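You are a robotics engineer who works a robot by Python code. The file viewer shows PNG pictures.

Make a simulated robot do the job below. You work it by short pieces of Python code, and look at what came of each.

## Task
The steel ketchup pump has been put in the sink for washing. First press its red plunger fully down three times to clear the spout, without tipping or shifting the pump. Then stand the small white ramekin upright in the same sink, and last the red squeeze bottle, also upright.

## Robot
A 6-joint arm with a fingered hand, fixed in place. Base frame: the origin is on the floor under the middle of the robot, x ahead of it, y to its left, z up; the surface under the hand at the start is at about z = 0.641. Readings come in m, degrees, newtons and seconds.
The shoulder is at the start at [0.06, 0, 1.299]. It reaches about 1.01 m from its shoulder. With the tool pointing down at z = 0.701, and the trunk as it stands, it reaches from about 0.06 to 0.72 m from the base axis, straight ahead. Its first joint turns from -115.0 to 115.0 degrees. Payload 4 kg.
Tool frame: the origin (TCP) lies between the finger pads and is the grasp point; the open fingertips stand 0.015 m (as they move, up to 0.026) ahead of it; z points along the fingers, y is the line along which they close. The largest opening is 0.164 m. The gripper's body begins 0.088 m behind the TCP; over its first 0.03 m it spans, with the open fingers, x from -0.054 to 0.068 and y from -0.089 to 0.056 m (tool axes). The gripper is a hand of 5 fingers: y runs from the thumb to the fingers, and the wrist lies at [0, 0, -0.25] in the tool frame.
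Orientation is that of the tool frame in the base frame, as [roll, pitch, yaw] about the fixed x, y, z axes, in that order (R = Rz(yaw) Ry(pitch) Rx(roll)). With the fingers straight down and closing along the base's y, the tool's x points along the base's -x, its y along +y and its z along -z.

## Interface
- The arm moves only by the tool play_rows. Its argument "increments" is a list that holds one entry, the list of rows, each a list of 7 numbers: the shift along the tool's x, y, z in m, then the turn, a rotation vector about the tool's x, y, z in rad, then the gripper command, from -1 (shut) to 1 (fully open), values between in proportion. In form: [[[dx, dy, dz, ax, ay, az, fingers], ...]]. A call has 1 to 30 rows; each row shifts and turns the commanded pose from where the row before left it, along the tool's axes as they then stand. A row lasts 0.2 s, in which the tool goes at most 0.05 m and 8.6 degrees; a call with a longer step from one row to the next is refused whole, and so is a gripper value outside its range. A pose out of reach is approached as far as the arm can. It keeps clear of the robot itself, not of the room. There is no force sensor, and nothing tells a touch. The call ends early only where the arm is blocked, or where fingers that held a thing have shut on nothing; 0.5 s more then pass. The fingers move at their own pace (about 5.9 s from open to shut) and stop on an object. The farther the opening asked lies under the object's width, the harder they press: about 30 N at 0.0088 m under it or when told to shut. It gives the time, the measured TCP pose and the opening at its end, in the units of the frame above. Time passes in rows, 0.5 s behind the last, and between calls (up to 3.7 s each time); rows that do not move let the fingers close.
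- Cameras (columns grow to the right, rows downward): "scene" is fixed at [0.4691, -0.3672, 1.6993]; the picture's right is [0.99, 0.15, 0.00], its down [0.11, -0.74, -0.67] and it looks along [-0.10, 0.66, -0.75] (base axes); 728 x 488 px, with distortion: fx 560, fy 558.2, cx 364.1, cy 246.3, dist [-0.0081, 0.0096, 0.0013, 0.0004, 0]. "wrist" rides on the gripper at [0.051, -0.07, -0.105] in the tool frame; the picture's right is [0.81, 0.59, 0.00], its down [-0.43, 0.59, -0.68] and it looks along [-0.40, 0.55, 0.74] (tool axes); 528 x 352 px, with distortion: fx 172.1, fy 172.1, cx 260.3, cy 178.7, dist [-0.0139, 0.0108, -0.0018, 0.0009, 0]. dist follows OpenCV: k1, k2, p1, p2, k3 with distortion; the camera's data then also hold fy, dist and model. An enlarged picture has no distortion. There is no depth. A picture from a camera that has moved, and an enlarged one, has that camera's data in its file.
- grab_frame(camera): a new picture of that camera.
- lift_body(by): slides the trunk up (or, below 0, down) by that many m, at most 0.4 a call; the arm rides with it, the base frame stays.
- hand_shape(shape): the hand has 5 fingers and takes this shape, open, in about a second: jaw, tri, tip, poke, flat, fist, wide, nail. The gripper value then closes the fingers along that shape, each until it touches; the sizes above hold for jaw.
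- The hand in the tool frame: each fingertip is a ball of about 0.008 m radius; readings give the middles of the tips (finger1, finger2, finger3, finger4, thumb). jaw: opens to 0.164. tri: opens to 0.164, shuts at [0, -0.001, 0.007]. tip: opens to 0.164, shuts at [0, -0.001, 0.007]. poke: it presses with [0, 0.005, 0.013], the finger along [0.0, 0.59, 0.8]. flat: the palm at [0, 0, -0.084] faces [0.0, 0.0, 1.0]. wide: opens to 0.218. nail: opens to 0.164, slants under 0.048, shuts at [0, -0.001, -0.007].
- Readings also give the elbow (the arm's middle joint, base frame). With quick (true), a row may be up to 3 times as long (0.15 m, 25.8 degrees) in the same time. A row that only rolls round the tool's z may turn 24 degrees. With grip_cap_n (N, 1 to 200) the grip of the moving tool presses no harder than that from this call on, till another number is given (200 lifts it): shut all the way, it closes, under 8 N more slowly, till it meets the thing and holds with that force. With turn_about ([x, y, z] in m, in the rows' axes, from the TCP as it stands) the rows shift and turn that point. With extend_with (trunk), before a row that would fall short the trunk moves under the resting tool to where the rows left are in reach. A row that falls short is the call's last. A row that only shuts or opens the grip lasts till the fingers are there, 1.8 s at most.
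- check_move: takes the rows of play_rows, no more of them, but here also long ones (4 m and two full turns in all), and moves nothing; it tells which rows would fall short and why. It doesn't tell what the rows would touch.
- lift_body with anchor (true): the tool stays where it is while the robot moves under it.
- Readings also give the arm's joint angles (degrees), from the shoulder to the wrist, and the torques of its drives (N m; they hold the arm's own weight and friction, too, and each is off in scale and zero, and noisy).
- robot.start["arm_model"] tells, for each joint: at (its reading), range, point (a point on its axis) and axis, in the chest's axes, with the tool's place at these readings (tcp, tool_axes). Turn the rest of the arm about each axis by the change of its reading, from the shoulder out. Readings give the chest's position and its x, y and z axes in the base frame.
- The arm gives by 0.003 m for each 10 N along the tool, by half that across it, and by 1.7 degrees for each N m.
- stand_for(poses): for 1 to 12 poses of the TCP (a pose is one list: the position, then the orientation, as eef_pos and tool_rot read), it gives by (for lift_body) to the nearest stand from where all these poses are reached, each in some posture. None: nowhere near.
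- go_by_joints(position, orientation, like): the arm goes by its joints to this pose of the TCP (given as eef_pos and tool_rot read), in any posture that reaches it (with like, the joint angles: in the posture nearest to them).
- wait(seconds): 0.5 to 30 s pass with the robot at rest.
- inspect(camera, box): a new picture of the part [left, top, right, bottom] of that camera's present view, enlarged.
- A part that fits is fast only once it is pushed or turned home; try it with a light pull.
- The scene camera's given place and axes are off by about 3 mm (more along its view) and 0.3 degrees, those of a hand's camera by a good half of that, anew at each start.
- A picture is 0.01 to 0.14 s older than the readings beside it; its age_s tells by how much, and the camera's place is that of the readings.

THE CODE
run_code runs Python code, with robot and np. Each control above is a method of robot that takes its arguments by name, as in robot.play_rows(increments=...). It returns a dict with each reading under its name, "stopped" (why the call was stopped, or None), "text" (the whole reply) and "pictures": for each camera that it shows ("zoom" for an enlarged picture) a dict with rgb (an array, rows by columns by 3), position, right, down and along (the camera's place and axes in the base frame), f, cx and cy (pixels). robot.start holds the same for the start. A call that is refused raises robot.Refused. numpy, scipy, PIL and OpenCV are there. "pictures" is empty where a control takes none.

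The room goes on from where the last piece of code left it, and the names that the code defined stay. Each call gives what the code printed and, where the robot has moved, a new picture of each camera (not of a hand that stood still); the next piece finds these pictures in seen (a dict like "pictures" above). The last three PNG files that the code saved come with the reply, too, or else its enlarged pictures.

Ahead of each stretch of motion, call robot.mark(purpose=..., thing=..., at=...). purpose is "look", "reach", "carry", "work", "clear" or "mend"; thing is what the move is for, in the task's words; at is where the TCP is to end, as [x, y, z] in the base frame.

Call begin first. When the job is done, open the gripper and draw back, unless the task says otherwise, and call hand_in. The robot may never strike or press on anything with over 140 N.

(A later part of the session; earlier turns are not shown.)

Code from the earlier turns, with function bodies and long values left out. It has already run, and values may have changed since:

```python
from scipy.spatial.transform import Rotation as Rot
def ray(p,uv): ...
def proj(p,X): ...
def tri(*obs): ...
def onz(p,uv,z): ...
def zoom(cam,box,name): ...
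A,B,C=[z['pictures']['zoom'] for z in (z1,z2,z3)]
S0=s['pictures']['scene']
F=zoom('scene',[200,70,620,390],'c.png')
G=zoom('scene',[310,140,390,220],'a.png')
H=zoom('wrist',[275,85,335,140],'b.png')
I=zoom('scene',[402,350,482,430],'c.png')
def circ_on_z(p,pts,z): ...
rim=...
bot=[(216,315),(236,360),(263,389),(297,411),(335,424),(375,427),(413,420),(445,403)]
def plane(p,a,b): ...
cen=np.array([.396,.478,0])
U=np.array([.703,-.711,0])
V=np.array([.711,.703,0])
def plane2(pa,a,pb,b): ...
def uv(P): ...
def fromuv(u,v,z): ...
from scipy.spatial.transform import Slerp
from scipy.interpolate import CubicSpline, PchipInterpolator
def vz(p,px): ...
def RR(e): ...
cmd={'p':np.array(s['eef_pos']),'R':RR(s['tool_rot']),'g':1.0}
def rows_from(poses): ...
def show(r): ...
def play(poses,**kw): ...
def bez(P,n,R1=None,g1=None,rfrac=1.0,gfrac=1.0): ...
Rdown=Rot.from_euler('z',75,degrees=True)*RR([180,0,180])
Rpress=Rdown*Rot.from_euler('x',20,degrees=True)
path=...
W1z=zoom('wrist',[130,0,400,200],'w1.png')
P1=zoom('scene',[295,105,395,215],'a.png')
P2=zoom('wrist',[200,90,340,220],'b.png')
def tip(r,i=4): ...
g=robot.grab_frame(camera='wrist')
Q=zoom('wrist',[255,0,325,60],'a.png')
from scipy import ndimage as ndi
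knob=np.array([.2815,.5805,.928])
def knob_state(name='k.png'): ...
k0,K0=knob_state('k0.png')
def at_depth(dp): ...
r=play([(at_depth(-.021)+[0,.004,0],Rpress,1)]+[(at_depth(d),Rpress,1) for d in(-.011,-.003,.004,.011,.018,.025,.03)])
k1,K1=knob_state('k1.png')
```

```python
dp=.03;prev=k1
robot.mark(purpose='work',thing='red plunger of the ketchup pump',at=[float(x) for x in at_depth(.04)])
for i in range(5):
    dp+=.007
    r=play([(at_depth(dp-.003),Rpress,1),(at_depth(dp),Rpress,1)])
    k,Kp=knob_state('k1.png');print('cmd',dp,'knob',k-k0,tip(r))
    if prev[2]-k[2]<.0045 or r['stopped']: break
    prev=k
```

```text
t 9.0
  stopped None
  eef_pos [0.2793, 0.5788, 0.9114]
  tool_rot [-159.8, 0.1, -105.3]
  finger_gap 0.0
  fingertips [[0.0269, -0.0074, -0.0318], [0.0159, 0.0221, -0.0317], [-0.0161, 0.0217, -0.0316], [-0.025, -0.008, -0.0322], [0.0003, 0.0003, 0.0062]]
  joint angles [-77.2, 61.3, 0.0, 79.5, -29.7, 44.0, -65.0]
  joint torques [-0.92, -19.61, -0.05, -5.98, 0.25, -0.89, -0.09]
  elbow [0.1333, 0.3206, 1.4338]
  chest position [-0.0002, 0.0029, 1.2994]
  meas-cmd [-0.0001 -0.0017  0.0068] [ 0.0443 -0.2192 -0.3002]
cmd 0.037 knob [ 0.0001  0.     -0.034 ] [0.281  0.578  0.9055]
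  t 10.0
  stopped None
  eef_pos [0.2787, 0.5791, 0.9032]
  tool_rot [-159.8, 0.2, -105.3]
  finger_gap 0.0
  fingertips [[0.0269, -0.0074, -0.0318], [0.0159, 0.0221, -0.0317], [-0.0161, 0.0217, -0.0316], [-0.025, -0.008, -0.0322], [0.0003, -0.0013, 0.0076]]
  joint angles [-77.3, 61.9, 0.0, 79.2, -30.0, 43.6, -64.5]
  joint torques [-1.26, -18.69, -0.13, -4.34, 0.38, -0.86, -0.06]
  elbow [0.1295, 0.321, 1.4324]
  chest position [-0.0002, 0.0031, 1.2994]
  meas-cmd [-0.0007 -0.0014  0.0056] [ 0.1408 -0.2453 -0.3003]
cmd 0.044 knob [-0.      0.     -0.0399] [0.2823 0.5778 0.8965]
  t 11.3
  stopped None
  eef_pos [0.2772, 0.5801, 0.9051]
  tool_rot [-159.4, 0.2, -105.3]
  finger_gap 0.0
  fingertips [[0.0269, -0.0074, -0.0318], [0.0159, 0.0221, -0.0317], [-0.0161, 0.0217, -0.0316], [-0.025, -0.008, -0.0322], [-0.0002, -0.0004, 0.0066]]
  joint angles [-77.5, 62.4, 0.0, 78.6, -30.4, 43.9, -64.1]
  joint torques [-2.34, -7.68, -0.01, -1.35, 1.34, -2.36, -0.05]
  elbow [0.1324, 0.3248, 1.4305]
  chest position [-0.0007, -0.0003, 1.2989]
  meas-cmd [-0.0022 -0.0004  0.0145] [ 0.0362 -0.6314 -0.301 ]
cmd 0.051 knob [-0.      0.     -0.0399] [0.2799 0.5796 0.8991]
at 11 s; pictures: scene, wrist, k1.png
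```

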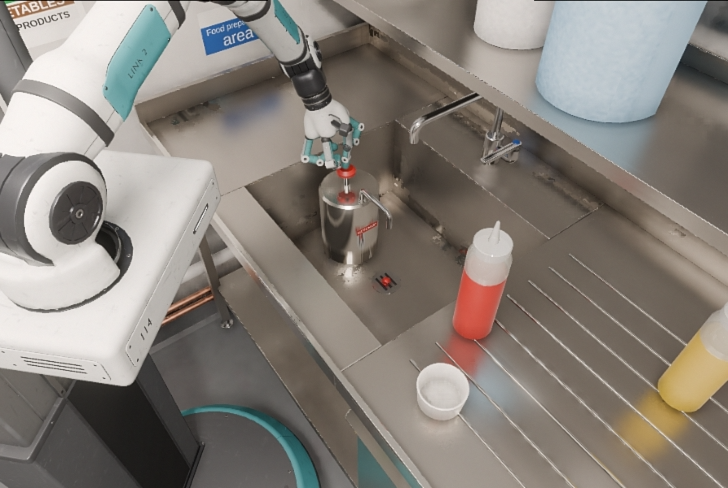

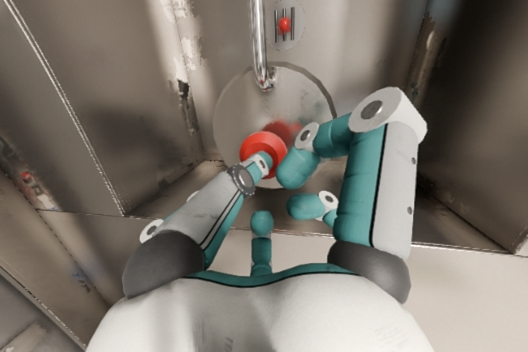

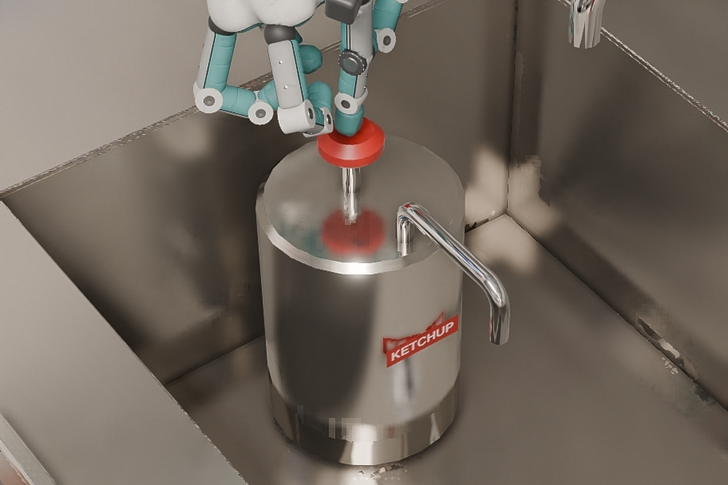

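```python
for n in (2,3):
    robot.mark(purpose='work',thing='red plunger of the ketchup pump',at=[float(x) for x in at_depth(-.009)])
    r=play(bez([at_depth(-.009)],5))
    k,_=knob_state(f'up.png');print('UP',n,k-k0)
    if k[2]-k0[2]<-.001:
        robot.wait(seconds=1);k,_=knob_state('up.png');print('UP again',k-k0)
        if k[2]-k0[2]<-.001: break
    robot.mark(purpose='work',thing='red plunger of the ketchup pump',at=[float(x) for x in at_depth(.047)])
    r=play(bez([at_depth(.047)],8))
    k,Kp=knob_state(f'down{n}.png');print('DOWN',n,k-k0)
    if k[2]-k0[2]>-.0392 or r['stopped']: break
```

```text
t 12.6
  stopped None
  eef_pos [0.2786, 0.5789, 0.9535]
  tool_rot [-160.0, 0.1, -105.2]
  finger_gap 0.0
  fingertips [[0.0269, -0.0074, -0.0318], [0.0159, 0.0221, -0.0317], [-0.0161, 0.0217, -0.0316], [-0.025, -0.008, -0.0322], [-0.0001, 0.0014, 0.0051]]
  joint angles [-77.2, 55.9, 0.0, 82.2, -28.3, 46.1, -66.9]
  joint torques [0.46, -24.25, -0.06, -7.2, -0.28, 0.32, -0.12]
  elbow [0.1278, 0.3057, 1.4657]
  chest position [-0.0006, 0.0048, 1.299]
  meas-cmd [-0.0008 -0.0016  0.0029] [ 0.0965 -0.0261 -0.2   ]
UP 2 [0. 0. 0.]
  t 14.4
  stopped None
  eef_pos [0.2794, 0.5798, 0.905]
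  tool_rot [-159.7, 0.3, -105.3]
  finger_gap 0.0
  fingertips [[0.0269, -0.0074, -0.0318], [0.0159, 0.0221, -0.0317], [-0.0161, 0.0217, -0.0316], [-0.025, -0.008, -0.0322], [-0.0005, 0.0002, 0.0065]]
  joint angles [-77.3, 62.2, 0.0, 78.9, -30.1, 43.7, -64.5]
  joint torques [-1.98, -13.75, 0.12, -3.19, 0.85, -1.28, -0.06]
  elbow [0.1343, 0.3214, 1.4284]
  chest position [0.0, 0.0016, 1.2995]
  meas-cmd [ 0.     -0.0007  0.0104] [ 0.2112 -0.368  -0.3008]
DOWN 2 [-0.      0.     -0.0399]
  t 15.8
  stopped None
  eef_pos [0.2785, 0.5793, 0.9534]
  tool_rot [-160.0, 0.1, -105.3]
  finger_gap 0.0
  fingertips [[0.0269, -0.0074, -0.0318], [0.0159, 0.0221, -0.0317], [-0.0161, 0.0217, -0.0316], [-0.025, -0.008, -0.0322], [-0.0004, 0.0019, 0.0063]]
  joint angles [-77.2, 55.8, 0.0, 82.4, -28.2, 46.1, -67.0]
  joint torques [0.36, -24.45, -0.04, -6.97, -0.29, 0.32, -0.14]
  elbow [0.1265, 0.3073, 1.4639]
  chest position [-0.0001, 0.0043, 1.2992]
  meas-cmd [-0.0009 -0.0012  0.0028] [ 0.0965 -0.0261 -0.3   ]
UP 3 [0. 0. 0.]
  t 17.7
  stopped None
  eef_pos [0.2772, 0.5792, 0.9055]
  tool_rot [-159.7, 0.2, -105.3]
  finger_gap 0.0
  fingertips [[0.0269, -0.0074, -0.0318], [0.0159, 0.0221, -0.0317], [-0.0161, 0.0217, -0.0316], [-0.025, -0.008, -0.0322], [-0.0004, 0.0003, 0.0067]]
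  joint angles [-77.4, 62.1, 0.0, 78.9, -30.0, 43.8, -64.5]
  joint torques [-0.39, -15.03, -0.2, -4.04, 0.51, -1.33, -0.15]
  elbow [0.1307, 0.3231, 1.4303]
  chest position [-0.0005, 0.0029, 1.2989]
  meas-cmd [-0.0022 -0.0013  0.0109] [ 0.1146 -0.3418 -0.3005]
DOWN 3 [-0.      0.     -0.0399]
at 18 s; pictures: scene, wrist, down2.png, up.png, down3.png
```

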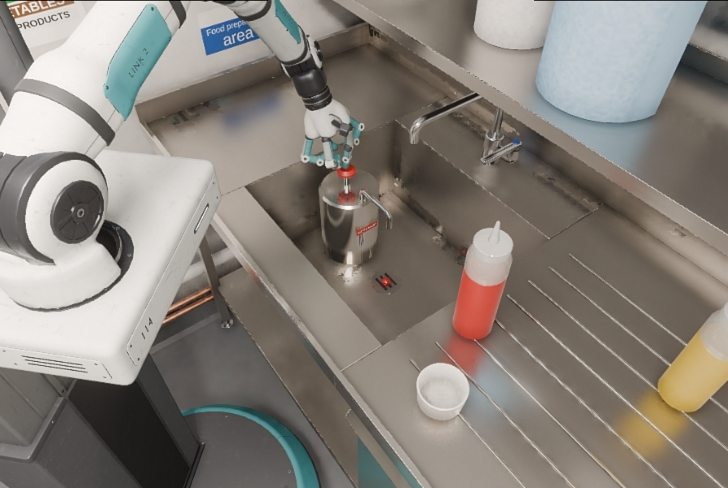

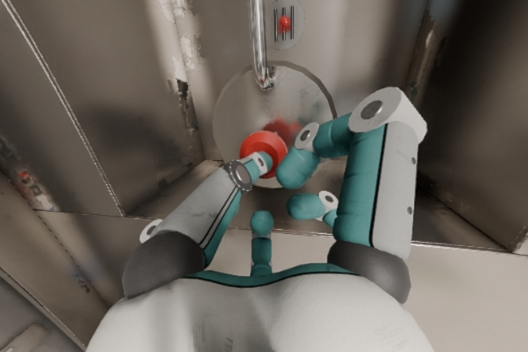

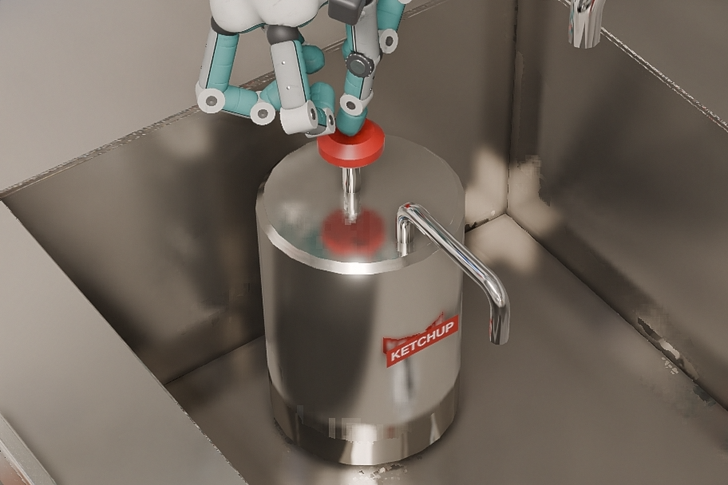

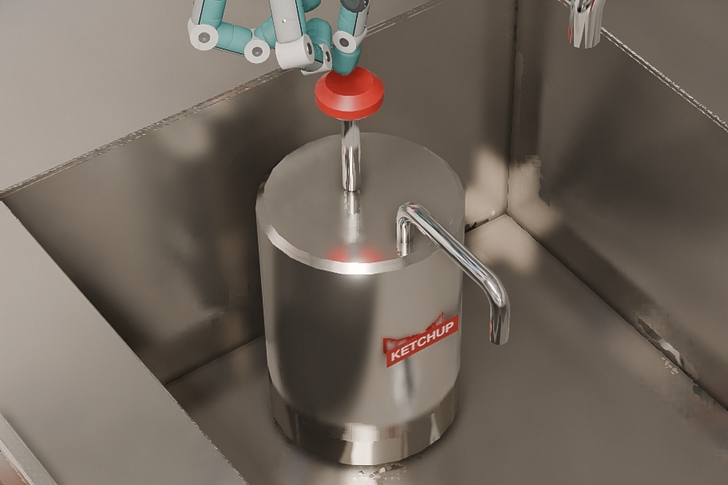

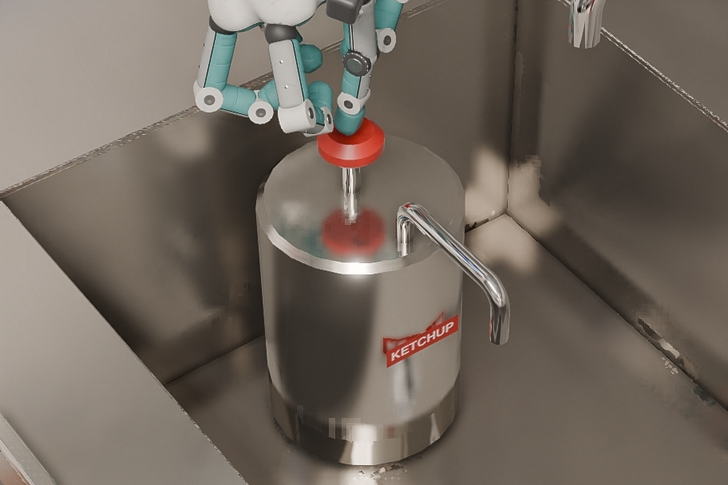

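```python
for z in(1.17,1.19,1.2):
    a,b=onz(S0,(213,163),z),onz(S0,(128,356),z);print(z,a,uv(a),b,uv(b))
print('near-right rim',tri((F,(321,417)),(W1z,(34,0)))[0], 'far-right',tri((F,(574,256)),(W1z,(92,282))), 'near-left',tri((F,(115,177)),(W1z,(478,44))))
print('drain',tri((A,(443,458)),(Q,(260,182))),tri((C,(143,111)),(Q,(260,182))))
print('rib ends',tri((B,(441,192)),(W1z,(31,185))),tri((B,(483,163)),(W1z,(31,185))),tri((B,(524,136)),(W1z,(43,222))),tri((B,(564,109)),(W1z,(56,281))))
ram=np.array([.526,.064,0])
mid=fromuv(-.04,-.135,1.0)
seq=[(at_depth(-.03),Rpress,1),(mid,Rdown,1),(fromuv(.2,-.2,.99),Rdown,1),(ram+[0,0,.96],Rdown,1),(ram+[0,0,.895],Rdown,1),(ram+[0,0,.94],Rdown,1),(fromuv(.06,-.1,.93),Rdown,1),(fromuv(.06,-.1,.8),Rdown,1),(fromuv(.06,-.1,.67),Rdown,1),(fromuv(.06,-.1,1.0),Rdown,1),(fromuv(.2,-.09,1.18),Rdown,1),(np.array([.574,.208,1.18]),Rdown,1),(np.array([.574,.208,1.07]),Rdown,1),(fromuv(.165,-.05,1.1),Rdown,1),(fromuv(.165,-.05,.84),Rdown,1)]
print(robot.check_move(increments=[rows_from(seq)])['text'])
```

```text
1.17 [0.1535 0.2281 1.17  ] [ 0.0071 -0.3481] [ 0.1695 -0.0962  1.17  ] [ 0.249  -0.5647]
1.19 [0.1654 0.2056 1.19  ] [ 0.0315 -0.3554] [ 0.1808 -0.1065  1.19  ] [ 0.2643 -0.5639]
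1.2 [0.1713 0.1944 1.2   ] [ 0.0437 -0.3591] [ 0.1865 -0.1116  1.2   ] [ 0.2719 -0.5635]
near-right rim [0.4358 0.1692 0.8453] far-right (array([0.7213, 0.4417, 0.8709]), [0.0009, 0.0009]) near-left (array([0.067 , 0.5039, 0.8662]), [0.0023, 0.0023])
drain (array([0.3941, 0.4664, 0.6377]), [0.0002, 0.0002]) (array([0.3915, 0.4684, 0.6519]), [0.0007, 0.0007])
rib ends (array([0.636 , 0.2825, 0.8741]), [0.0003, 0.0003]) (array([0.652 , 0.2919, 0.8873]), [0.023, 0.023]) (array([0.694 , 0.3327, 0.8844]), [0.021, 0.021]) (array([0.7552, 0.3969, 0.8847]), [0.0041, 0.0041])
every row is in reach
fingertips at the last pose, as now bent (base frame): [[0.476, 0.297, 0.873], [0.45, 0.314, 0.873], [0.458, 0.345, 0.873], [0.489, 0.346, 0.873], [0.474, 0.324, 0.834]]
at 22 s; pictures: scene, wrist
```

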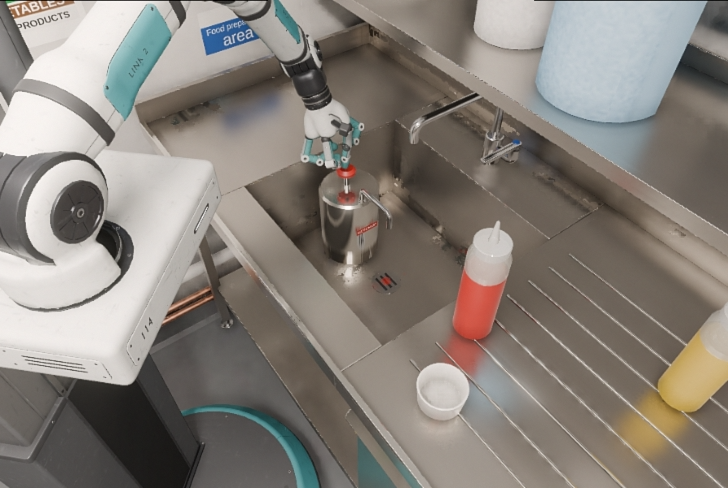

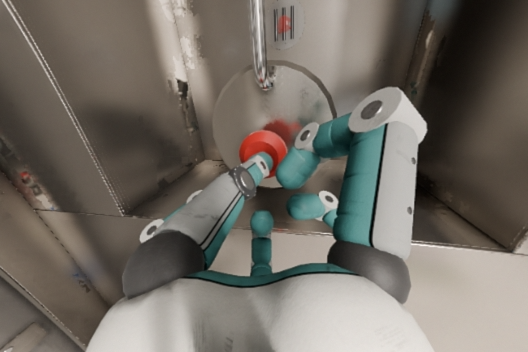

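```python
mid=fromuv(0.0,-.15,1.0)
robot.mark(purpose='clear',thing='red plunger of the ketchup pump',at=[float(x) for x in mid])
up=[(at_depth(d),Rpress,1) for d in(.04,.026,.008,-.012)]
save=dict(cmd);cmd['p']=up[-1][0]
def bez2(P,n,R1=None,g1=None,v0=0.,v1=0.,rfrac=1.,gfrac=1.):
    P=np.array([cmd['p'],*P],float);from math import comb
    t=np.linspace(0,1,400);m=len(P)-1
    Cv=sum(comb(m,i)*(t**i*(1-t)**(m-i))[:,None]*P[i] for i in range(m+1))
    L_=np.r_[0,np.cumsum(np.linalg.norm(np.diff(Cv,axis=0),axis=1))]
    R1=cmd['R'] if R1 is None else R1;g1=cmd['g'] if g1 is None else g1
    sl=Slerp([0,1],Rot.concatenate([cmd['R'],R1]));out=[]
    a,b=v0*n/L_[-1],v1*n/L_[-1]
    h=lambda x:(-2*x**3+3*x**2)+a*(x**3-2*x**2+x)+b*(x**3-x**2)
    e=lambda x:(1-np.cos(np.pi*min(x,1)))/2
    for k in range(1,n+1):
        q=np.array([np.interp(h(k/n)*L_[-1],L_,Cv[:,j]) for j in range(3)])
        out.append((q,sl(e(k/n/rfrac)),cmd['g']+(g1-cmd['g'])*min(1,k/n/gfrac)))
    return out
rest=bez2([at_depth(-.06),fromuv(-.12,-.13,1.005),mid],10,Rdown,v0=.021)
cmd.update(save)
r=play(up+rest)
k,Kp=knob_state('up.png');print(k-k0)
Wm=zoom('wrist',[100,0,430,150],'wm.png')
robot.mark(purpose='reach',thing='small white ramekin',at=[.526,.062,.9])
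r=robot.hand_shape(shape='jaw');show(r)
```

```text
t 24.8
  stopped None
  eef_pos [0.2883, 0.371, 1.0005]
  tool_rot [-180.0, -0.1, -105.2]
  finger_gap 0.0
  fingertips [[0.0269, -0.0074, -0.0318], [0.0159, 0.0221, -0.0317], [-0.0161, 0.0217, -0.0316], [-0.025, -0.008, -0.0322], [-0.0004, 0.0003, 0.0067]]
  joint angles [-58.3, 29.1, 0.0, 122.4, 0.0, 28.4, -106.5]
  joint torques [-0.52, -16.84, -0.04, -5.99, -0.14, 0.14, -0.03]
  elbow [0.1669, 0.176, 1.5899]
  chest position [0.0004, 0.0038, 1.3001]
  meas-cmd [-0.001  -0.0015  0.0005] [-0.0965  0.0261 -0.2   ]
Traceback (most recent call last):
  File "code15", line 22, in <module>
    k,Kp=knob_state('up.png');print(k-k0)
         ~~~~~~~~~~^^^^^^^^^^
  File "code11", line 10, in knob_state
    ys,xs=best;xc=(xs.min()+xs.max())/2;yb=np.mean([ys[xs==x].max() for x in range(int(xc)-5,int(xc)+6)])
    ^^^^^
TypeError: cannot unpack non-iterable NoneType object
at 25 s; pictures: scene, wrist, up.png
```

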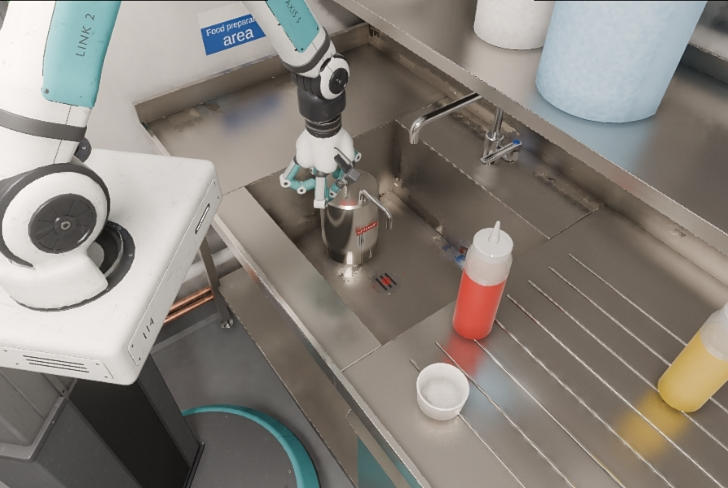

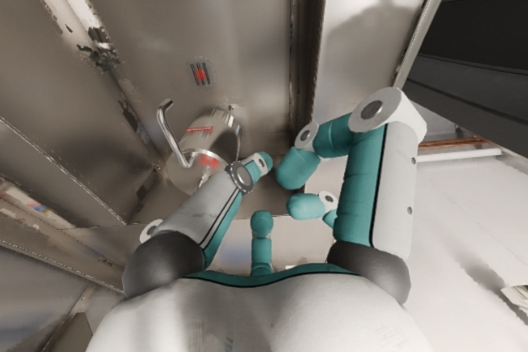

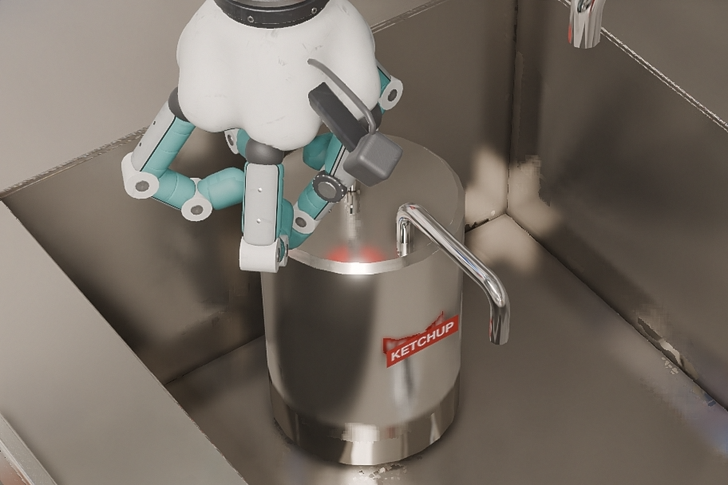

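```python
Wm=zoom('wrist',[170,45,235,100],'wm.png')
hov=np.array([.526,.060,.965])
robot.mark(purpose='reach',thing='small white ramekin',at=[float(x) for x in hov])
r=robot.hand_shape(shape='jaw');show(r)
gg=lambda gap:gap/.082-1
pth=bez2([fromuv(.16,-.235,1.0),fromuv(.36,-.235,1.0),hov],15,Rdown,gg(.112),gfrac=.3)
print([tuple(np.round(uv(q),3)) for q,_,_ in pth])
r=play(pth)
R1=zoom('scene',[385,310,505,430],'a.png')
R2=zoom('wrist',[180,60,350,210],'b.png')
```

```text
t 25.7
  stopped None
  eef_pos [0.288, 0.3711, 1.0006]
  tool_rot [-179.9, -0.2, -105.2]
  finger_gap 0.1547
  fingertips [[0.0802, -0.0264, 0.0076], [0.0496, 0.0686, 0.0067], [-0.0503, 0.0689, 0.0081], [-0.082, -0.0266, 0.0065], [0.0002, -0.0874, 0.0073]]
  joint angles [-58.4, 29.1, 0.0, 122.4, -0.1, 28.4, -106.2]
  joint torques [0.09, -17.33, -0.26, -5.44, -0.13, 0.04, -0.12]
  elbow [0.1669, 0.176, 1.5899]
  chest position [0.0004, 0.0039, 1.3001]
[(np.float64(0.005), np.float64(-0.152)), (np.float64(0.018), np.float64(-0.159)), (np.float64(0.038), np.float64(-0.168)), (np.float64(0.065), np.float64(-0.179)), (np.float64(0.098), np.float64(-0.191)), (np.float64(0.134), np.float64(-0.201)), (np.float64(0.173), np.float64(-0.21)), (np.float64(0.214), np.float64(-0.217)), (np.float64(0.254), np.float64(-0.221)), (np.float64(0.291), np.float64(-0.222)), (np.float64(0.325), np.float64(-0.221)), (np.float64(0.354), np.float64(-0.217)), (np.float64(0.374), np.float64(-0.211)), (np.float64(0.386), np.float64(-0.204)), (np.float64(0.389), np.float64(-0.201))]
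  t 29.3
  stopped None
  eef_pos [0.5252, 0.0578, 0.968]
  tool_rot [-180.0, -0.2, -105.2]
  finger_gap 0.1127
  fingertips [[0.0608, -0.0205, 0.0064], [0.0371, 0.0523, 0.0079], [-0.0381, 0.052, 0.0063], [-0.0608, -0.02, 0.0071], [0.0002, -0.0642, 0.0063]]
  joint angles [-6.9, 37.0, 0.0, 115.1, -0.1, 27.7, -157.8]
  joint torques [0.52, -19.68, -0.18, -5.57, -0.16, -0.02, -0.13]
  elbow [0.3035, 0.0297, 1.5578]
  chest position [0.0016, 0.0024, 1.2999]
  meas-cmd [-0.0008 -0.0022  0.003 ] [-0.1931  0.0521 -0.2   ]
at 29 s; pictures: scene, wrist, wm.png, a.png, b.png
```

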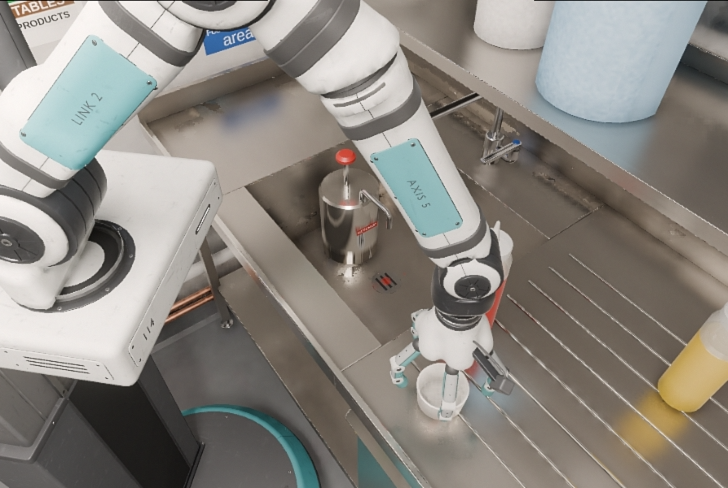

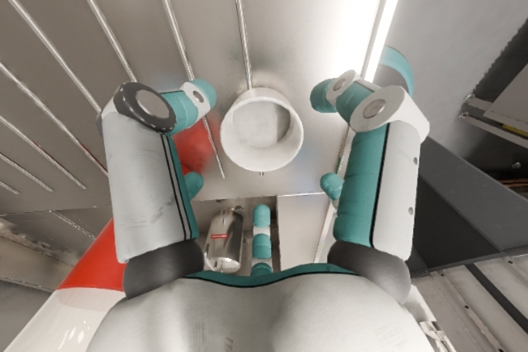

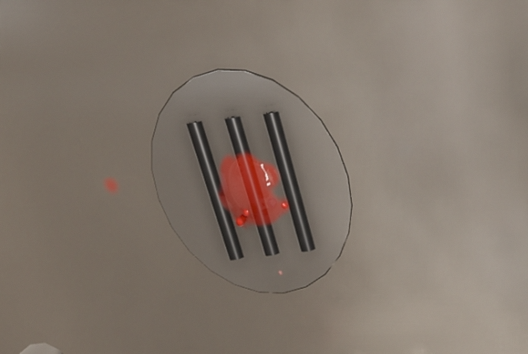

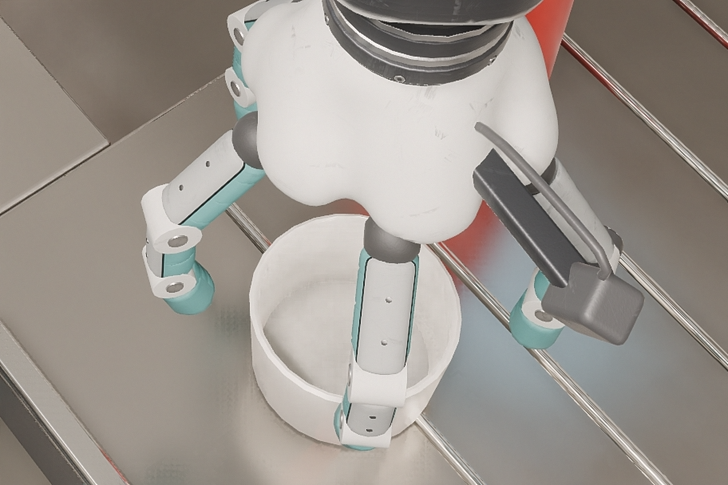

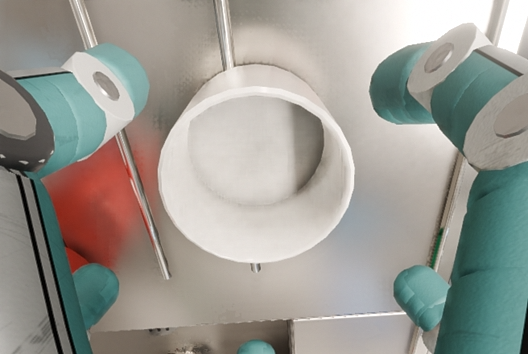

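```python
rimw=[(158,178),(165,143),(186,111),(215,93),(256,86),(297,94),(328,113),(348,144),(355,178),(348,208),(327,238),(296,256),(256,263),(216,256),(185,237),(165,208)]
for z in(.905,.91,.915,.92): print(z,circ_on_z(R2,rimw,z),circ_on_z(I,rim,z)[0])
botw=[(203,86),(215,74),(235,66),(256,63),(280,67),(298,75),(312,88)]
for z in(.865,.87,.875): print('bot',z,circ_on_z(R2,botw,z),circ_on_z(I,bot,z)[0],onz(R2,(256,63),z))
print('rib end',tri((B,(297,288)),(R2,(167,278))),tri((I,(173,58)),(R2,(256,271))))
print('corner',tri((R1,(108,145)),(R2,(291,320))))
print('drain',tri((A,(443,458)),(Wm,(253,186))),tri((Q,(260,182)),(Wm,(253,186))))
for i in range(5): print(i,proj(R1,tip(r,i)),proj(R2,tip(r,i)))
print(R2['position']-(np.array(r['eef_pos'])+RR(r['tool_rot']).apply([.051,-.07,-.105])))
```

```text
0.905 (array([0.5174, 0.0658, 0.0452]), np.float64(0.0006663288866452718)) [0.5262 0.0637 0.0405]
0.91 (array([0.5193, 0.0635, 0.0439]), np.float64(0.0006463789205484391)) [0.5259 0.061  0.0402]
0.915 (array([0.5211, 0.0613, 0.0425]), np.float64(0.0006264289545092477)) [0.5255 0.0583 0.04  ]
0.92 (array([0.523 , 0.0591, 0.0412]), np.float64(0.0006064789884515712)) [0.5252 0.0556 0.0397]
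bot 0.865 (array([0.5204, 0.062 , 0.0383]), np.float64(0.0004359967225789005)) [0.5264 0.0629 0.0374] [0.5444 0.0323 0.865 ]
bot 0.87 (array([0.5218, 0.0603, 0.0374]), np.float64(0.00042546540077309514)) [0.526  0.0603 0.0371] [0.5452 0.0313 0.87  ]
bot 0.875 (array([0.5232, 0.0586, 0.0365]), np.float64(0.0004149340789751585)) [0.5257 0.0577 0.0369] [0.5461 0.0303 0.875 ]
rib end (array([0.5138, 0.1558, 0.8851]), [0.0017, 0.0017]) (array([0.4724, 0.1194, 0.8805]), [0.002, 0.002])
corner (array([0.4216, 0.1414, 0.877 ]), [0.0029, 0.0029])
drain (array([0.3945, 0.4661, 0.6383]), [0.0003, 0.0003]) (array([0.3944, 0.4664, 0.6375]), [0.0004, 0.0004])
0 [[367.6699 412.0068]] [[400.6062  82.1755]]
1 [[196.1731 280.3922]] [[414.8523 285.3786]]
2 [[268.7178 116.0694]] [[253.9847 358.7567]]
3 [[467.7687 136.5227]] [[ 92.9227 285.1761]]
4 [[538.0173 312.8112]] [[107.8986  83.8655]]
[-0.0004  0.0011 -0.0012]
at 29 s; pictures: none, as the robot has not moved
```

```python
gp=np.array([.5265,.0578,.906])
robot.mark(purpose='reach',thing='small white ramekin',at=[float(x) for x in gp])
pth=bez2([gp],6,Rdown,gg(.102))+[(gp,Rdown,gg(.066)),(gp,Rdown,gg(.066))]
r=play(pth,grip_cap_n=18)
R3=zoom('scene',[385,320,505,440],'a.png')
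R4=zoom('wrist',[160,70,370,280],'b.png')
```

```text
t 32.7
  stopped None
  eef_pos [0.5272, 0.0558, 0.9067]
  tool_rot [-179.9, -0.2, -105.2]
  finger_gap 0.0693
  fingertips [[0.0394, -0.0138, 0.0064], [0.0243, 0.0332, 0.0047], [-0.0249, 0.0329, 0.0055], [-0.0399, -0.0133, 0.0057], [-0.0001, -0.0405, 0.006]]
  joint angles [-6.8, 45.7, 0.0, 112.2, -0.1, 22.0, -157.9]
  joint torques [-0.18, -20.67, 0.16, -4.82, -0.07, 0.01, -0.09]
  elbow [0.337, 0.0289, 1.5172]
  chest position [0.0019, 0.0023, 1.2999]
  meas-cmd [ 0.0007 -0.002   0.0007] [-0.2191 -0.0444 -0.1998]
at 33 s; pictures: scene, wrist, a.png, b.png
```

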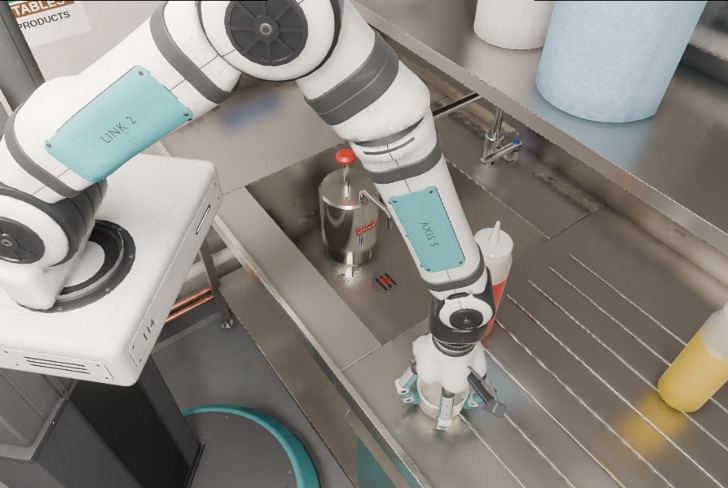

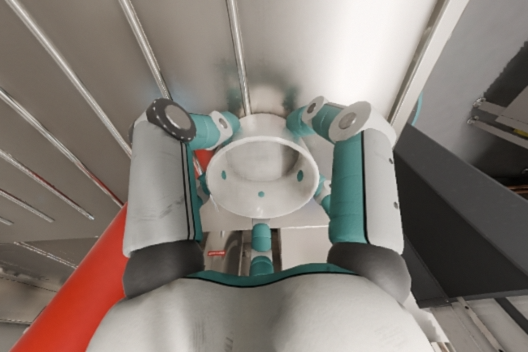

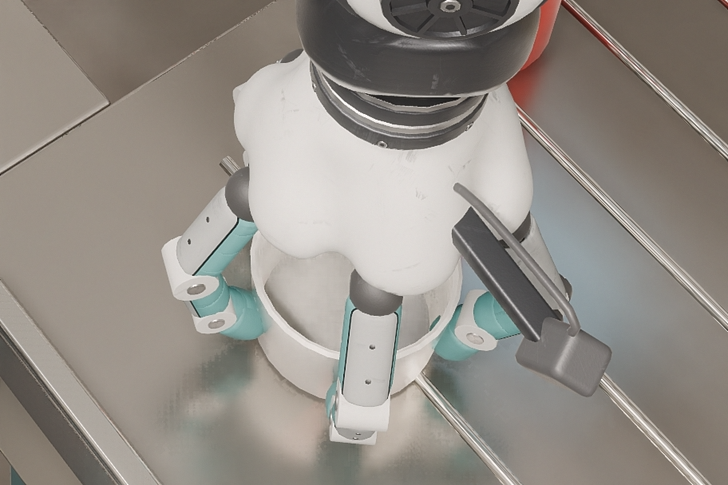

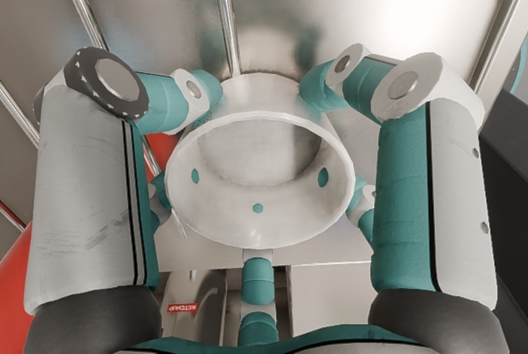

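```python
R5=zoom('wrist',[195,100,330,230],'a.png')
rim4=[(165,180),(172,152),(190,130),(222,115),(258,111),(296,115),(326,129),(346,152),(355,178),(346,208),(322,233),(290,245),(258,249),(225,244),(195,231),(173,207)]
for z in(.915,.92,.923,.926,.93): print(z,circ_on_z(R4,rim4,z),circ_on_z(R2,rimw,z)[0])
for z in(.87,.875,.88,.885): print(z,onz(R4,(258,72),z),onz(R2,(256,63),z))
print('corner',tri((R4,(287,265)),(R2,(291,320))))
```

```text
0.915 (array([0.5204, 0.0636, 0.0439]), np.float64(0.0008662952529030557)) [0.5211 0.0613 0.0425]
0.92 (array([0.5236, 0.0598, 0.0417]), np.float64(0.0008214094899765129)) [0.523  0.0591 0.0412]
0.923 (array([0.5255, 0.0575, 0.0403]), np.float64(0.0007944780321702954)) [0.5241 0.0578 0.0404]
0.926 (array([0.5274, 0.0552, 0.0389]), np.float64(0.00076754657444221)) [0.5252 0.0564 0.0395]
0.93 (array([0.53  , 0.0521, 0.0371]), np.float64(0.000731637964117425)) [0.5267 0.0547 0.0385]
0.87 [0.5462 0.0326 0.87  ] [0.5452 0.0313 0.87  ]
0.875 [0.5474 0.0311 0.875 ] [0.5461 0.0303 0.875 ]
0.88 [0.5487 0.0296 0.88  ] [0.5469 0.0293 0.88  ]
0.885 [0.55   0.0281 0.885 ] [0.5477 0.0284 0.885 ]
corner (array([0.4169, 0.1499, 0.8713]), [0.0007, 0.0007])
at 33 s; pictures: a.png
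```

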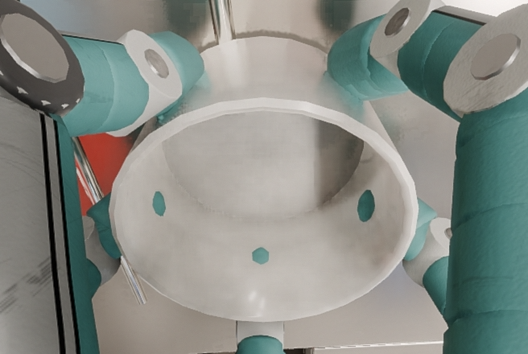

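```python
place=fromuv(.065,-.095,.67)
robot.mark(purpose='carry',thing='small white ramekin',at=[float(x) for x in place])
g0=cmd['g']
r=play([(gp+[0,0,h]-U*a,Rdown,g0) for h,a in((.004,0),(.013,0),(.026,.002),(.038,.008),(.046,.018))])
R6=zoom('wrist',[195,100,330,230],'a.png')
R7=zoom('scene',[365,300,505,440],'b.png')
```

```text
t 34.1
  stopped None
  eef_pos [0.5125, 0.0692, 0.9534]
  tool_rot [-179.9, -0.2, -105.2]
  finger_gap 0.0694
  fingertips [[0.0394, -0.0138, 0.0064], [0.0243, 0.0332, 0.0047], [-0.0249, 0.0329, 0.0055], [-0.0399, -0.0133, 0.0057], [-0.0001, -0.0405, 0.006]]
  joint angles [-8.6, 38.0, 0.0, 116.7, -0.2, 25.1, -156.0]
  joint torques [0.63, -18.73, -0.25, -5.65, 0.02, 0.06, -0.13]
  elbow [0.3049, 0.0383, 1.5546]
  chest position [0.0014, 0.0025, 1.2999]
  meas-cmd [-0.0013 -0.0014  0.0014] [-0.2191 -0.0444 -0.1998]
at 34 s; pictures: scene, wrist, a.png, b.png
```

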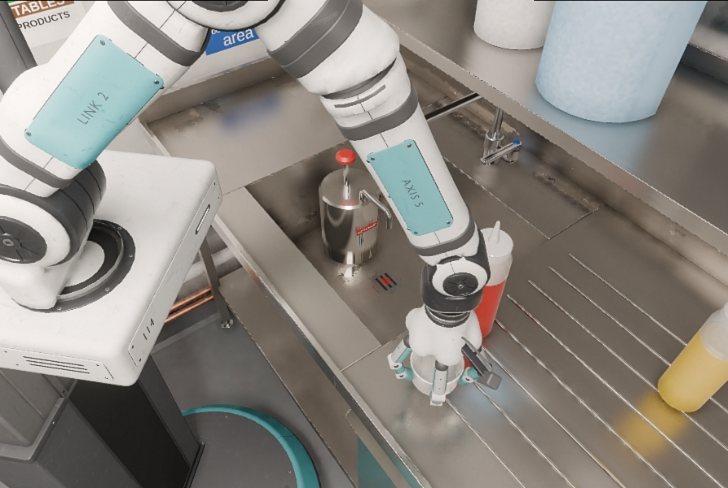

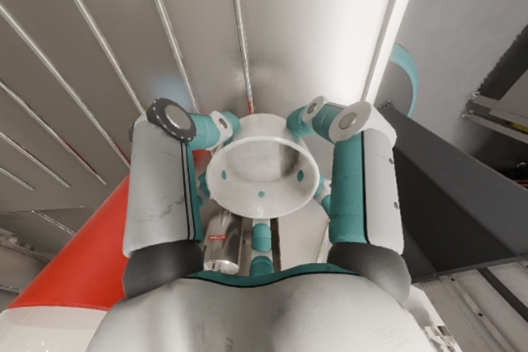

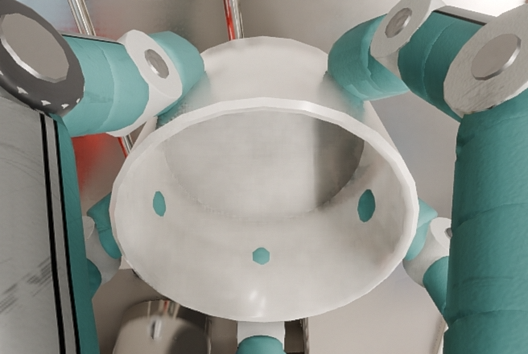

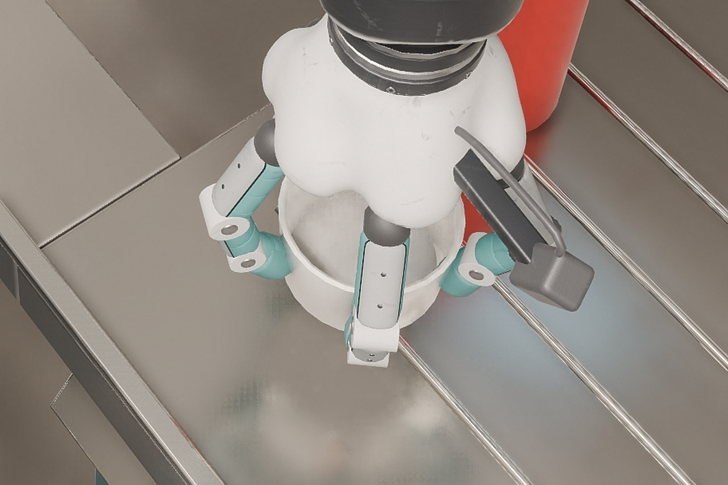

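```python
def spl(W,n,g1=None,R1=None,v0=0.,v1=0.,gfrac=1.):
    P=np.array([cmd['p'],*W],float);d=np.r_[0,np.cumsum(np.linalg.norm(np.diff(P,axis=0),axis=1))]
    Q_=np.stack([(P-cen)@U,(P-cen)@V,P[:,2]],1)
    c=PchipInterpolator(d,Q_)(np.linspace(0,d[-1],600))
    Cv=cen+np.linalg.solve(np.array([U,V,[0,0,1]]),c.T).T
    L_=np.r_[0,np.cumsum(np.linalg.norm(np.diff(Cv,axis=0),axis=1))]
    R1=cmd['R'] if R1 is None else R1;g1=cmd['g'] if g1 is None else g1
    sl=Slerp([0,1],Rot.concatenate([cmd['R'],R1]));a,b=v0*n/L_[-1],v1*n/L_[-1]
    h=lambda x:(-2*x**3+3*x**2)+a*(x**3-2*x**2+x)+b*(x**3-x**2)
    return [(np.array([np.interp(h(k/n)*L_[-1],L_,Cv[:,j]) for j in range(3)]),sl(min(1,h(k/n))),cmd['g']+(g1-cmd['g'])*min(1,k/n/gfrac)) for k in range(1,n+1)]
place=fromuv(.08,-.101,.669)
pth=spl([fromuv(.30,-.206,.96),fromuv(.22,-.185,.96),fromuv(.14,-.13,.95),fromuv(.09,-.104,.9),fromuv(.082,-.101,.82),fromuv(.08,-.101,.682)],24)
for q,_,_ in pth: print(uv(q),round(q[2],3),round(np.linalg.norm(q[:2]-[.574,.206]),3))
chk=robot.check_move(increments=[rows_from(pth)])['text'];print(chk)
if chk.startswith('every row'):
    robot.mark(purpose='carry',thing='small white ramekin',at=[float(x) for x in place])
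    r=play(pth)
    T1=zoom('wrist',[195,100,330,230],'a.png')
    T2=zoom('scene',[320,250,440,370],'b.png')
```

```text
[ 0.3698 -0.203 ] 0.952 0.148
[ 0.3619 -0.2039] 0.954 0.146
[ 0.3492 -0.2049] 0.956 0.144
[ 0.3323 -0.2056] 0.958 0.142
[ 0.3114 -0.2059] 0.96 0.141
[ 0.2871 -0.2051] 0.96 0.144
[ 0.2605 -0.1995] 0.96 0.147
[ 0.2326 -0.1898] 0.96 0.152
[ 0.2039 -0.1769] 0.96 0.16
[ 0.1773 -0.1578] 0.957 0.169
[ 0.1508 -0.1371] 0.953 0.183
[ 0.1231 -0.1206] 0.942 0.203
[ 0.0999 -0.1086] 0.92 0.223
[ 0.0879 -0.1031] 0.889 0.234
[ 0.084  -0.1016] 0.856 0.237
[ 0.0821 -0.101 ] 0.825 0.239
[ 0.0814 -0.101 ] 0.795 0.24
[ 0.0808 -0.101 ] 0.768 0.241
[ 0.0804 -0.101 ] 0.744 0.241
[ 0.0802 -0.101 ] 0.723 0.241
[ 0.08  -0.101] 0.706 0.241
[ 0.08  -0.101] 0.693 0.241
[ 0.08  -0.101] 0.685 0.241
[ 0.08  -0.101] 0.682 0.241
every row is in reach
fingertips at the last pose, as now bent (base frame): [[0.382, 0.306, 0.677], [0.341, 0.334, 0.678], [0.354, 0.381, 0.677], [0.402, 0.383, 0.677], [0.418, 0.338, 0.677]]
  t 39.2
  stopped None
  eef_pos [0.379, 0.3465, 0.683]
  tool_rot [179.9, -0.1, -105.2]
  finger_gap 0.07
  fingertips [[0.0408, -0.0126, 0.0055], [0.0243, 0.0332, 0.0047], [-0.0241, 0.0342, 0.0057], [-0.0399, -0.0133, 0.0057], [0.0006, -0.0398, 0.0055]]
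  joint angles [-47.2, 79.7, 0.0, 89.4, 0.7, 10.9, -118.3]
  joint torques [-0.24, -22.73, -0.04, -3.51, -0.04, -0.04, -0.04]
  elbow [0.2985, 0.2614, 1.3223]
  chest position [0.0024, 0.0035, 1.2988]
  meas-cmd [-0.0014 -0.0036  0.001 ] [-0.0705  0.1226 -0.2001]
at 39 s; pictures: scene, wrist, a.png, b.png
```

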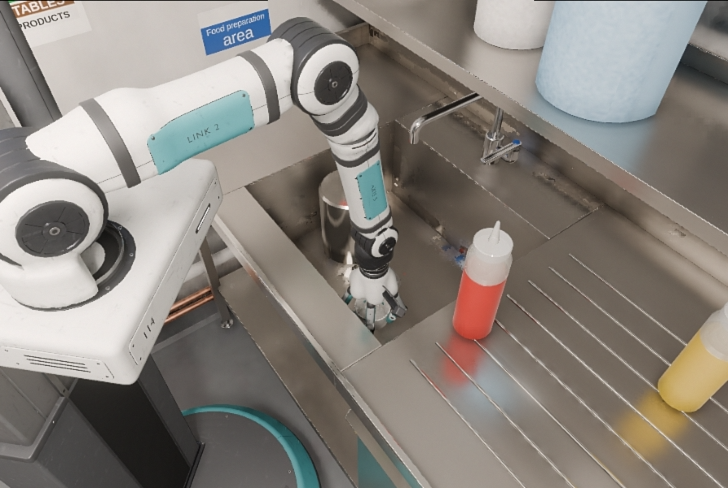

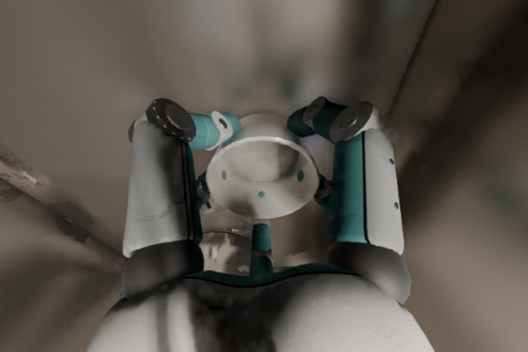

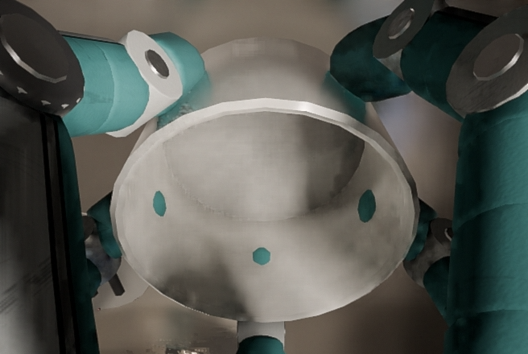

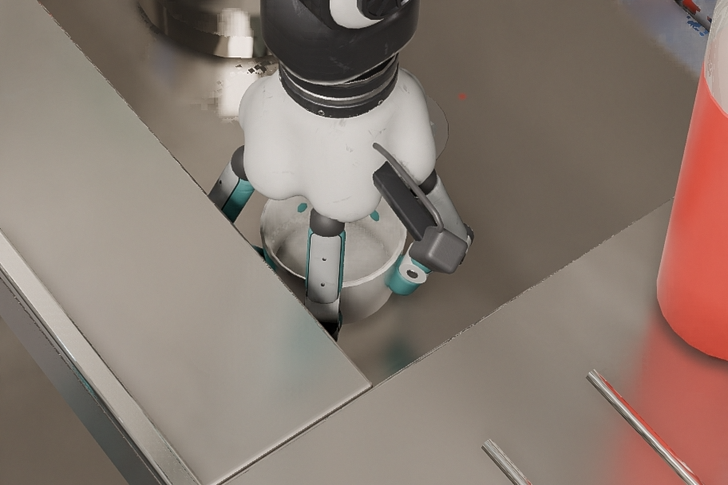

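```python
print([tri((T1,(119,293)),(Wm,e)) for e in[(237,258),(273,254),(308,249)]])
def dots(p):
    im=p['rgb'].astype(float);out=[]
    for (x,y) in[(159,203),(261,256),(366,205)]:
        w=im[y-22:y+22,x-16:x+16];m=(w[...,1]-w[...,0])>15
        ys,xs=np.nonzero(m);out.append((round(xs.mean()+x-16,1),round(ys.mean()+y-22,1),len(xs)) if len(xs) else None)
    return out
def rimrow(p):
    im=p['rgb'].astype(float).mean(2)[85:125,250:280].mean(1);g_=np.diff(im);i=int(np.argmax(g_));w=np.clip(g_[i-2:i+3],0,None)
    return 85+(np.arange(i-2,i+3)*w).sum()/w.sum()
r0=rimrow(T1);print(r0,dots(T1))
xy=fromuv(.08,-.100,0)
for zs in[(.678,.674,.671),(.669,.668),(.666,.665)]:
    r=play([(xy+[0,0,z],Rdown,g0) for z in zs])
    T3=zoom('wrist',[195,100,330,230],'a.png');print(zs,rimrow(T3)-r0,dots(T3))
    if r['joint torques'][1]>-20.5 or abs(rimrow(T3)-r0)>1.5: break
T4=zoom('scene',[340,280,420,350],'b.png')
```

```text
[(array([0.3785, 0.4845, 0.6399]), [0.0119, 0.0119]), (array([0.374 , 0.4788, 0.6397]), [0.0054, 0.0054]), (array([0.3699, 0.4718, 0.6412]), [0.001, 0.001])]
97.55654761904762 [(np.float64(159.0), np.float64(203.4), 250), (np.float64(261.1), np.float64(255.8), 248), (np.float64(366.4), np.float64(206.0), 366)]
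  t 40.2
  stopped None
  eef_pos [0.3791, 0.3489, 0.6713]
  tool_rot [179.9, -0.1, -105.2]
  finger_gap 0.0697
  fingertips [[0.0408, -0.0126, 0.0055], [0.0233, 0.0335, 0.0062], [-0.0241, 0.0342, 0.0057], [-0.0399, -0.0133, 0.0057], [0.0006, -0.0398, 0.0055]]
  joint angles [-47.3, 81.6, 0.0, 87.2, 0.7, 11.1, -118.1]
  joint torques [-0.12, -23.82, -0.01, -2.8, -0.06, 0.0, -0.11]
  elbow [0.2994, 0.259, 1.3121]
  chest position [0.0024, 0.0036, 1.2988]
  meas-cmd [-0.002  -0.0019  0.0003] [-0.0705  0.1226 -0.2001]
(0.678, 0.674, 0.671) 0.23827349184385582 [(np.float64(159.6), np.float64(204.0), 245), (np.float64(261.7), np.float64(255.8), 255), (np.float64(366.8), np.float64(205.7), 357)]
  t 40.7
  stopped None
  eef_pos [0.3793, 0.3498, 0.6692]
  tool_rot [179.9, -0.1, -105.2]
  finger_gap 0.0697
  fingertips [[0.0408, -0.0126, 0.0055], [0.0233, 0.0335, 0.0062], [-0.0241, 0.0342, 0.0057], [-0.0399, -0.0133, 0.0057], [0.0006, -0.0398, 0.0055]]
  joint angles [-47.3, 82.0, 0.0, 86.7, 0.7, 11.2, -118.1]
  joint torques [0.37, -23.72, -0.17, -2.78, -0.05, -0.03, -0.14]
  elbow [0.3014, 0.2613, 1.309]
  chest position [0.0024, 0.0035, 1.2988]
  meas-cmd [-0.0018 -0.001   0.0012] [-0.0705  0.1226 -0.2001]
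(0.669, 0.668) 0.22988197424892576 [(np.float64(159.5), np.float64(203.9), 246), (np.float64(261.8), np.float64(255.8), 254), (np.float64(366.8), np.float64(205.6), 357)]
  t 41.5
  stopped None
  eef_pos [0.3807, 0.3489, 0.6676]
  tool_rot [179.9, -0.1, -105.2]
  finger_gap 0.0696
  fingertips [[0.0408, -0.0126, 0.0055], [0.0233, 0.0335, 0.0062], [-0.0241, 0.0342, 0.0057], [-0.0399, -0.0133, 0.0057], [0.0006, -0.0398, 0.0055]]
  joint angles [-47.3, 82.4, 0.0, 86.4, 0.7, 11.1, -118.2]
  joint torques [-0.2, -23.35, -0.29, -3.33, -0.05, 0.04, -0.08]
  elbow [0.3003, 0.26, 1.3076]
  chest position [0.0024, 0.0035, 1.2988]
  meas-cmd [-0.0004 -0.0019  0.0026] [-0.0705  0.1226 -0.2001]
(0.666, 0.665) 0.23862146307799037 [(np.float64(159.6), np.float64(203.8), 248), (np.float64(261.7), np.float64(255.8), 255), (np.float64(366.9), np.float64(205.5), 360)]
at 42 s; pictures: scene, wrist, a.png, b.png
```

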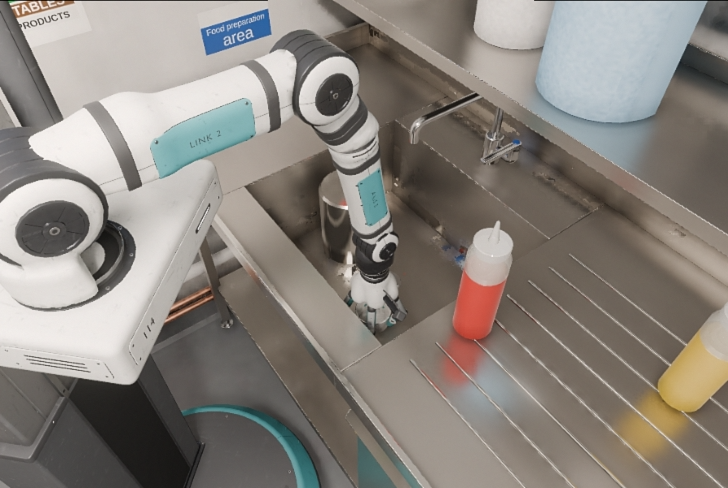

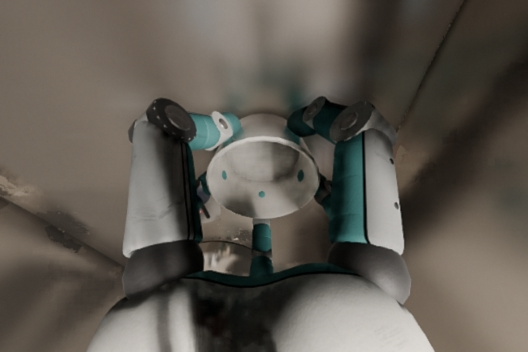

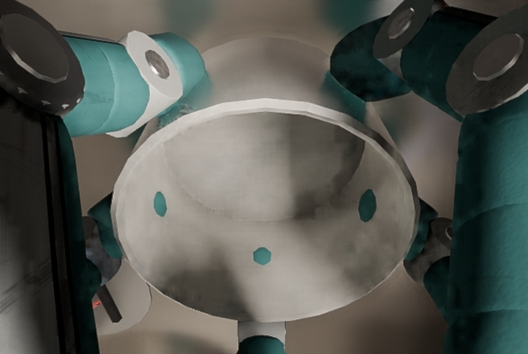

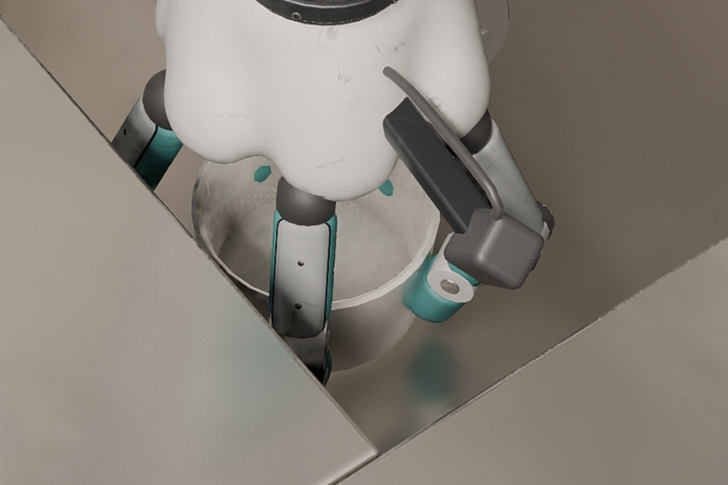

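```python
for z in(.662,.659,.657):
    r=play([(xy+[0,0,z],Rdown,g0)])
    T3=zoom('wrist',[195,100,330,230],'a.png');print(z,rimrow(T3)-r0,dots(T3))
    if r['joint torques'][1]>-21.8 or abs(rimrow(T3)-r0)>1.0: break
T4=zoom('scene',[340,280,420,350],'b.png')
```

```text
t 42.0
  stopped None
  eef_pos [0.3808, 0.3489, 0.6671]
  tool_rot [179.9, -0.1, -105.2]
  finger_gap 0.0697
  fingertips [[0.0408, -0.0126, 0.0055], [0.0239, 0.0329, 0.0047], [-0.0241, 0.0342, 0.0057], [-0.0399, -0.0133, 0.0057], [0.0006, -0.0398, 0.0055]]
  joint angles [-47.2, 82.6, 0.0, 86.1, 0.7, 11.2, -118.2]
  joint torques [0.38, -18.76, 0.14, -2.64, 0.0, -0.06, -0.13]
  elbow [0.302, 0.2604, 1.3072]
  chest position [0.0011, 0.0022, 1.3]
  meas-cmd [-0.0003 -0.0019  0.0051] [-0.0705  0.1226 -0.2001]
0.662 1.5161982825917164 [(np.float64(159.8), np.float64(203.6), 245), (np.float64(261.9), np.float64(256.0), 245), (np.float64(366.9), np.float64(205.7), 357)]
at 42 s; pictures: scene, wrist, a.png, b.png
```

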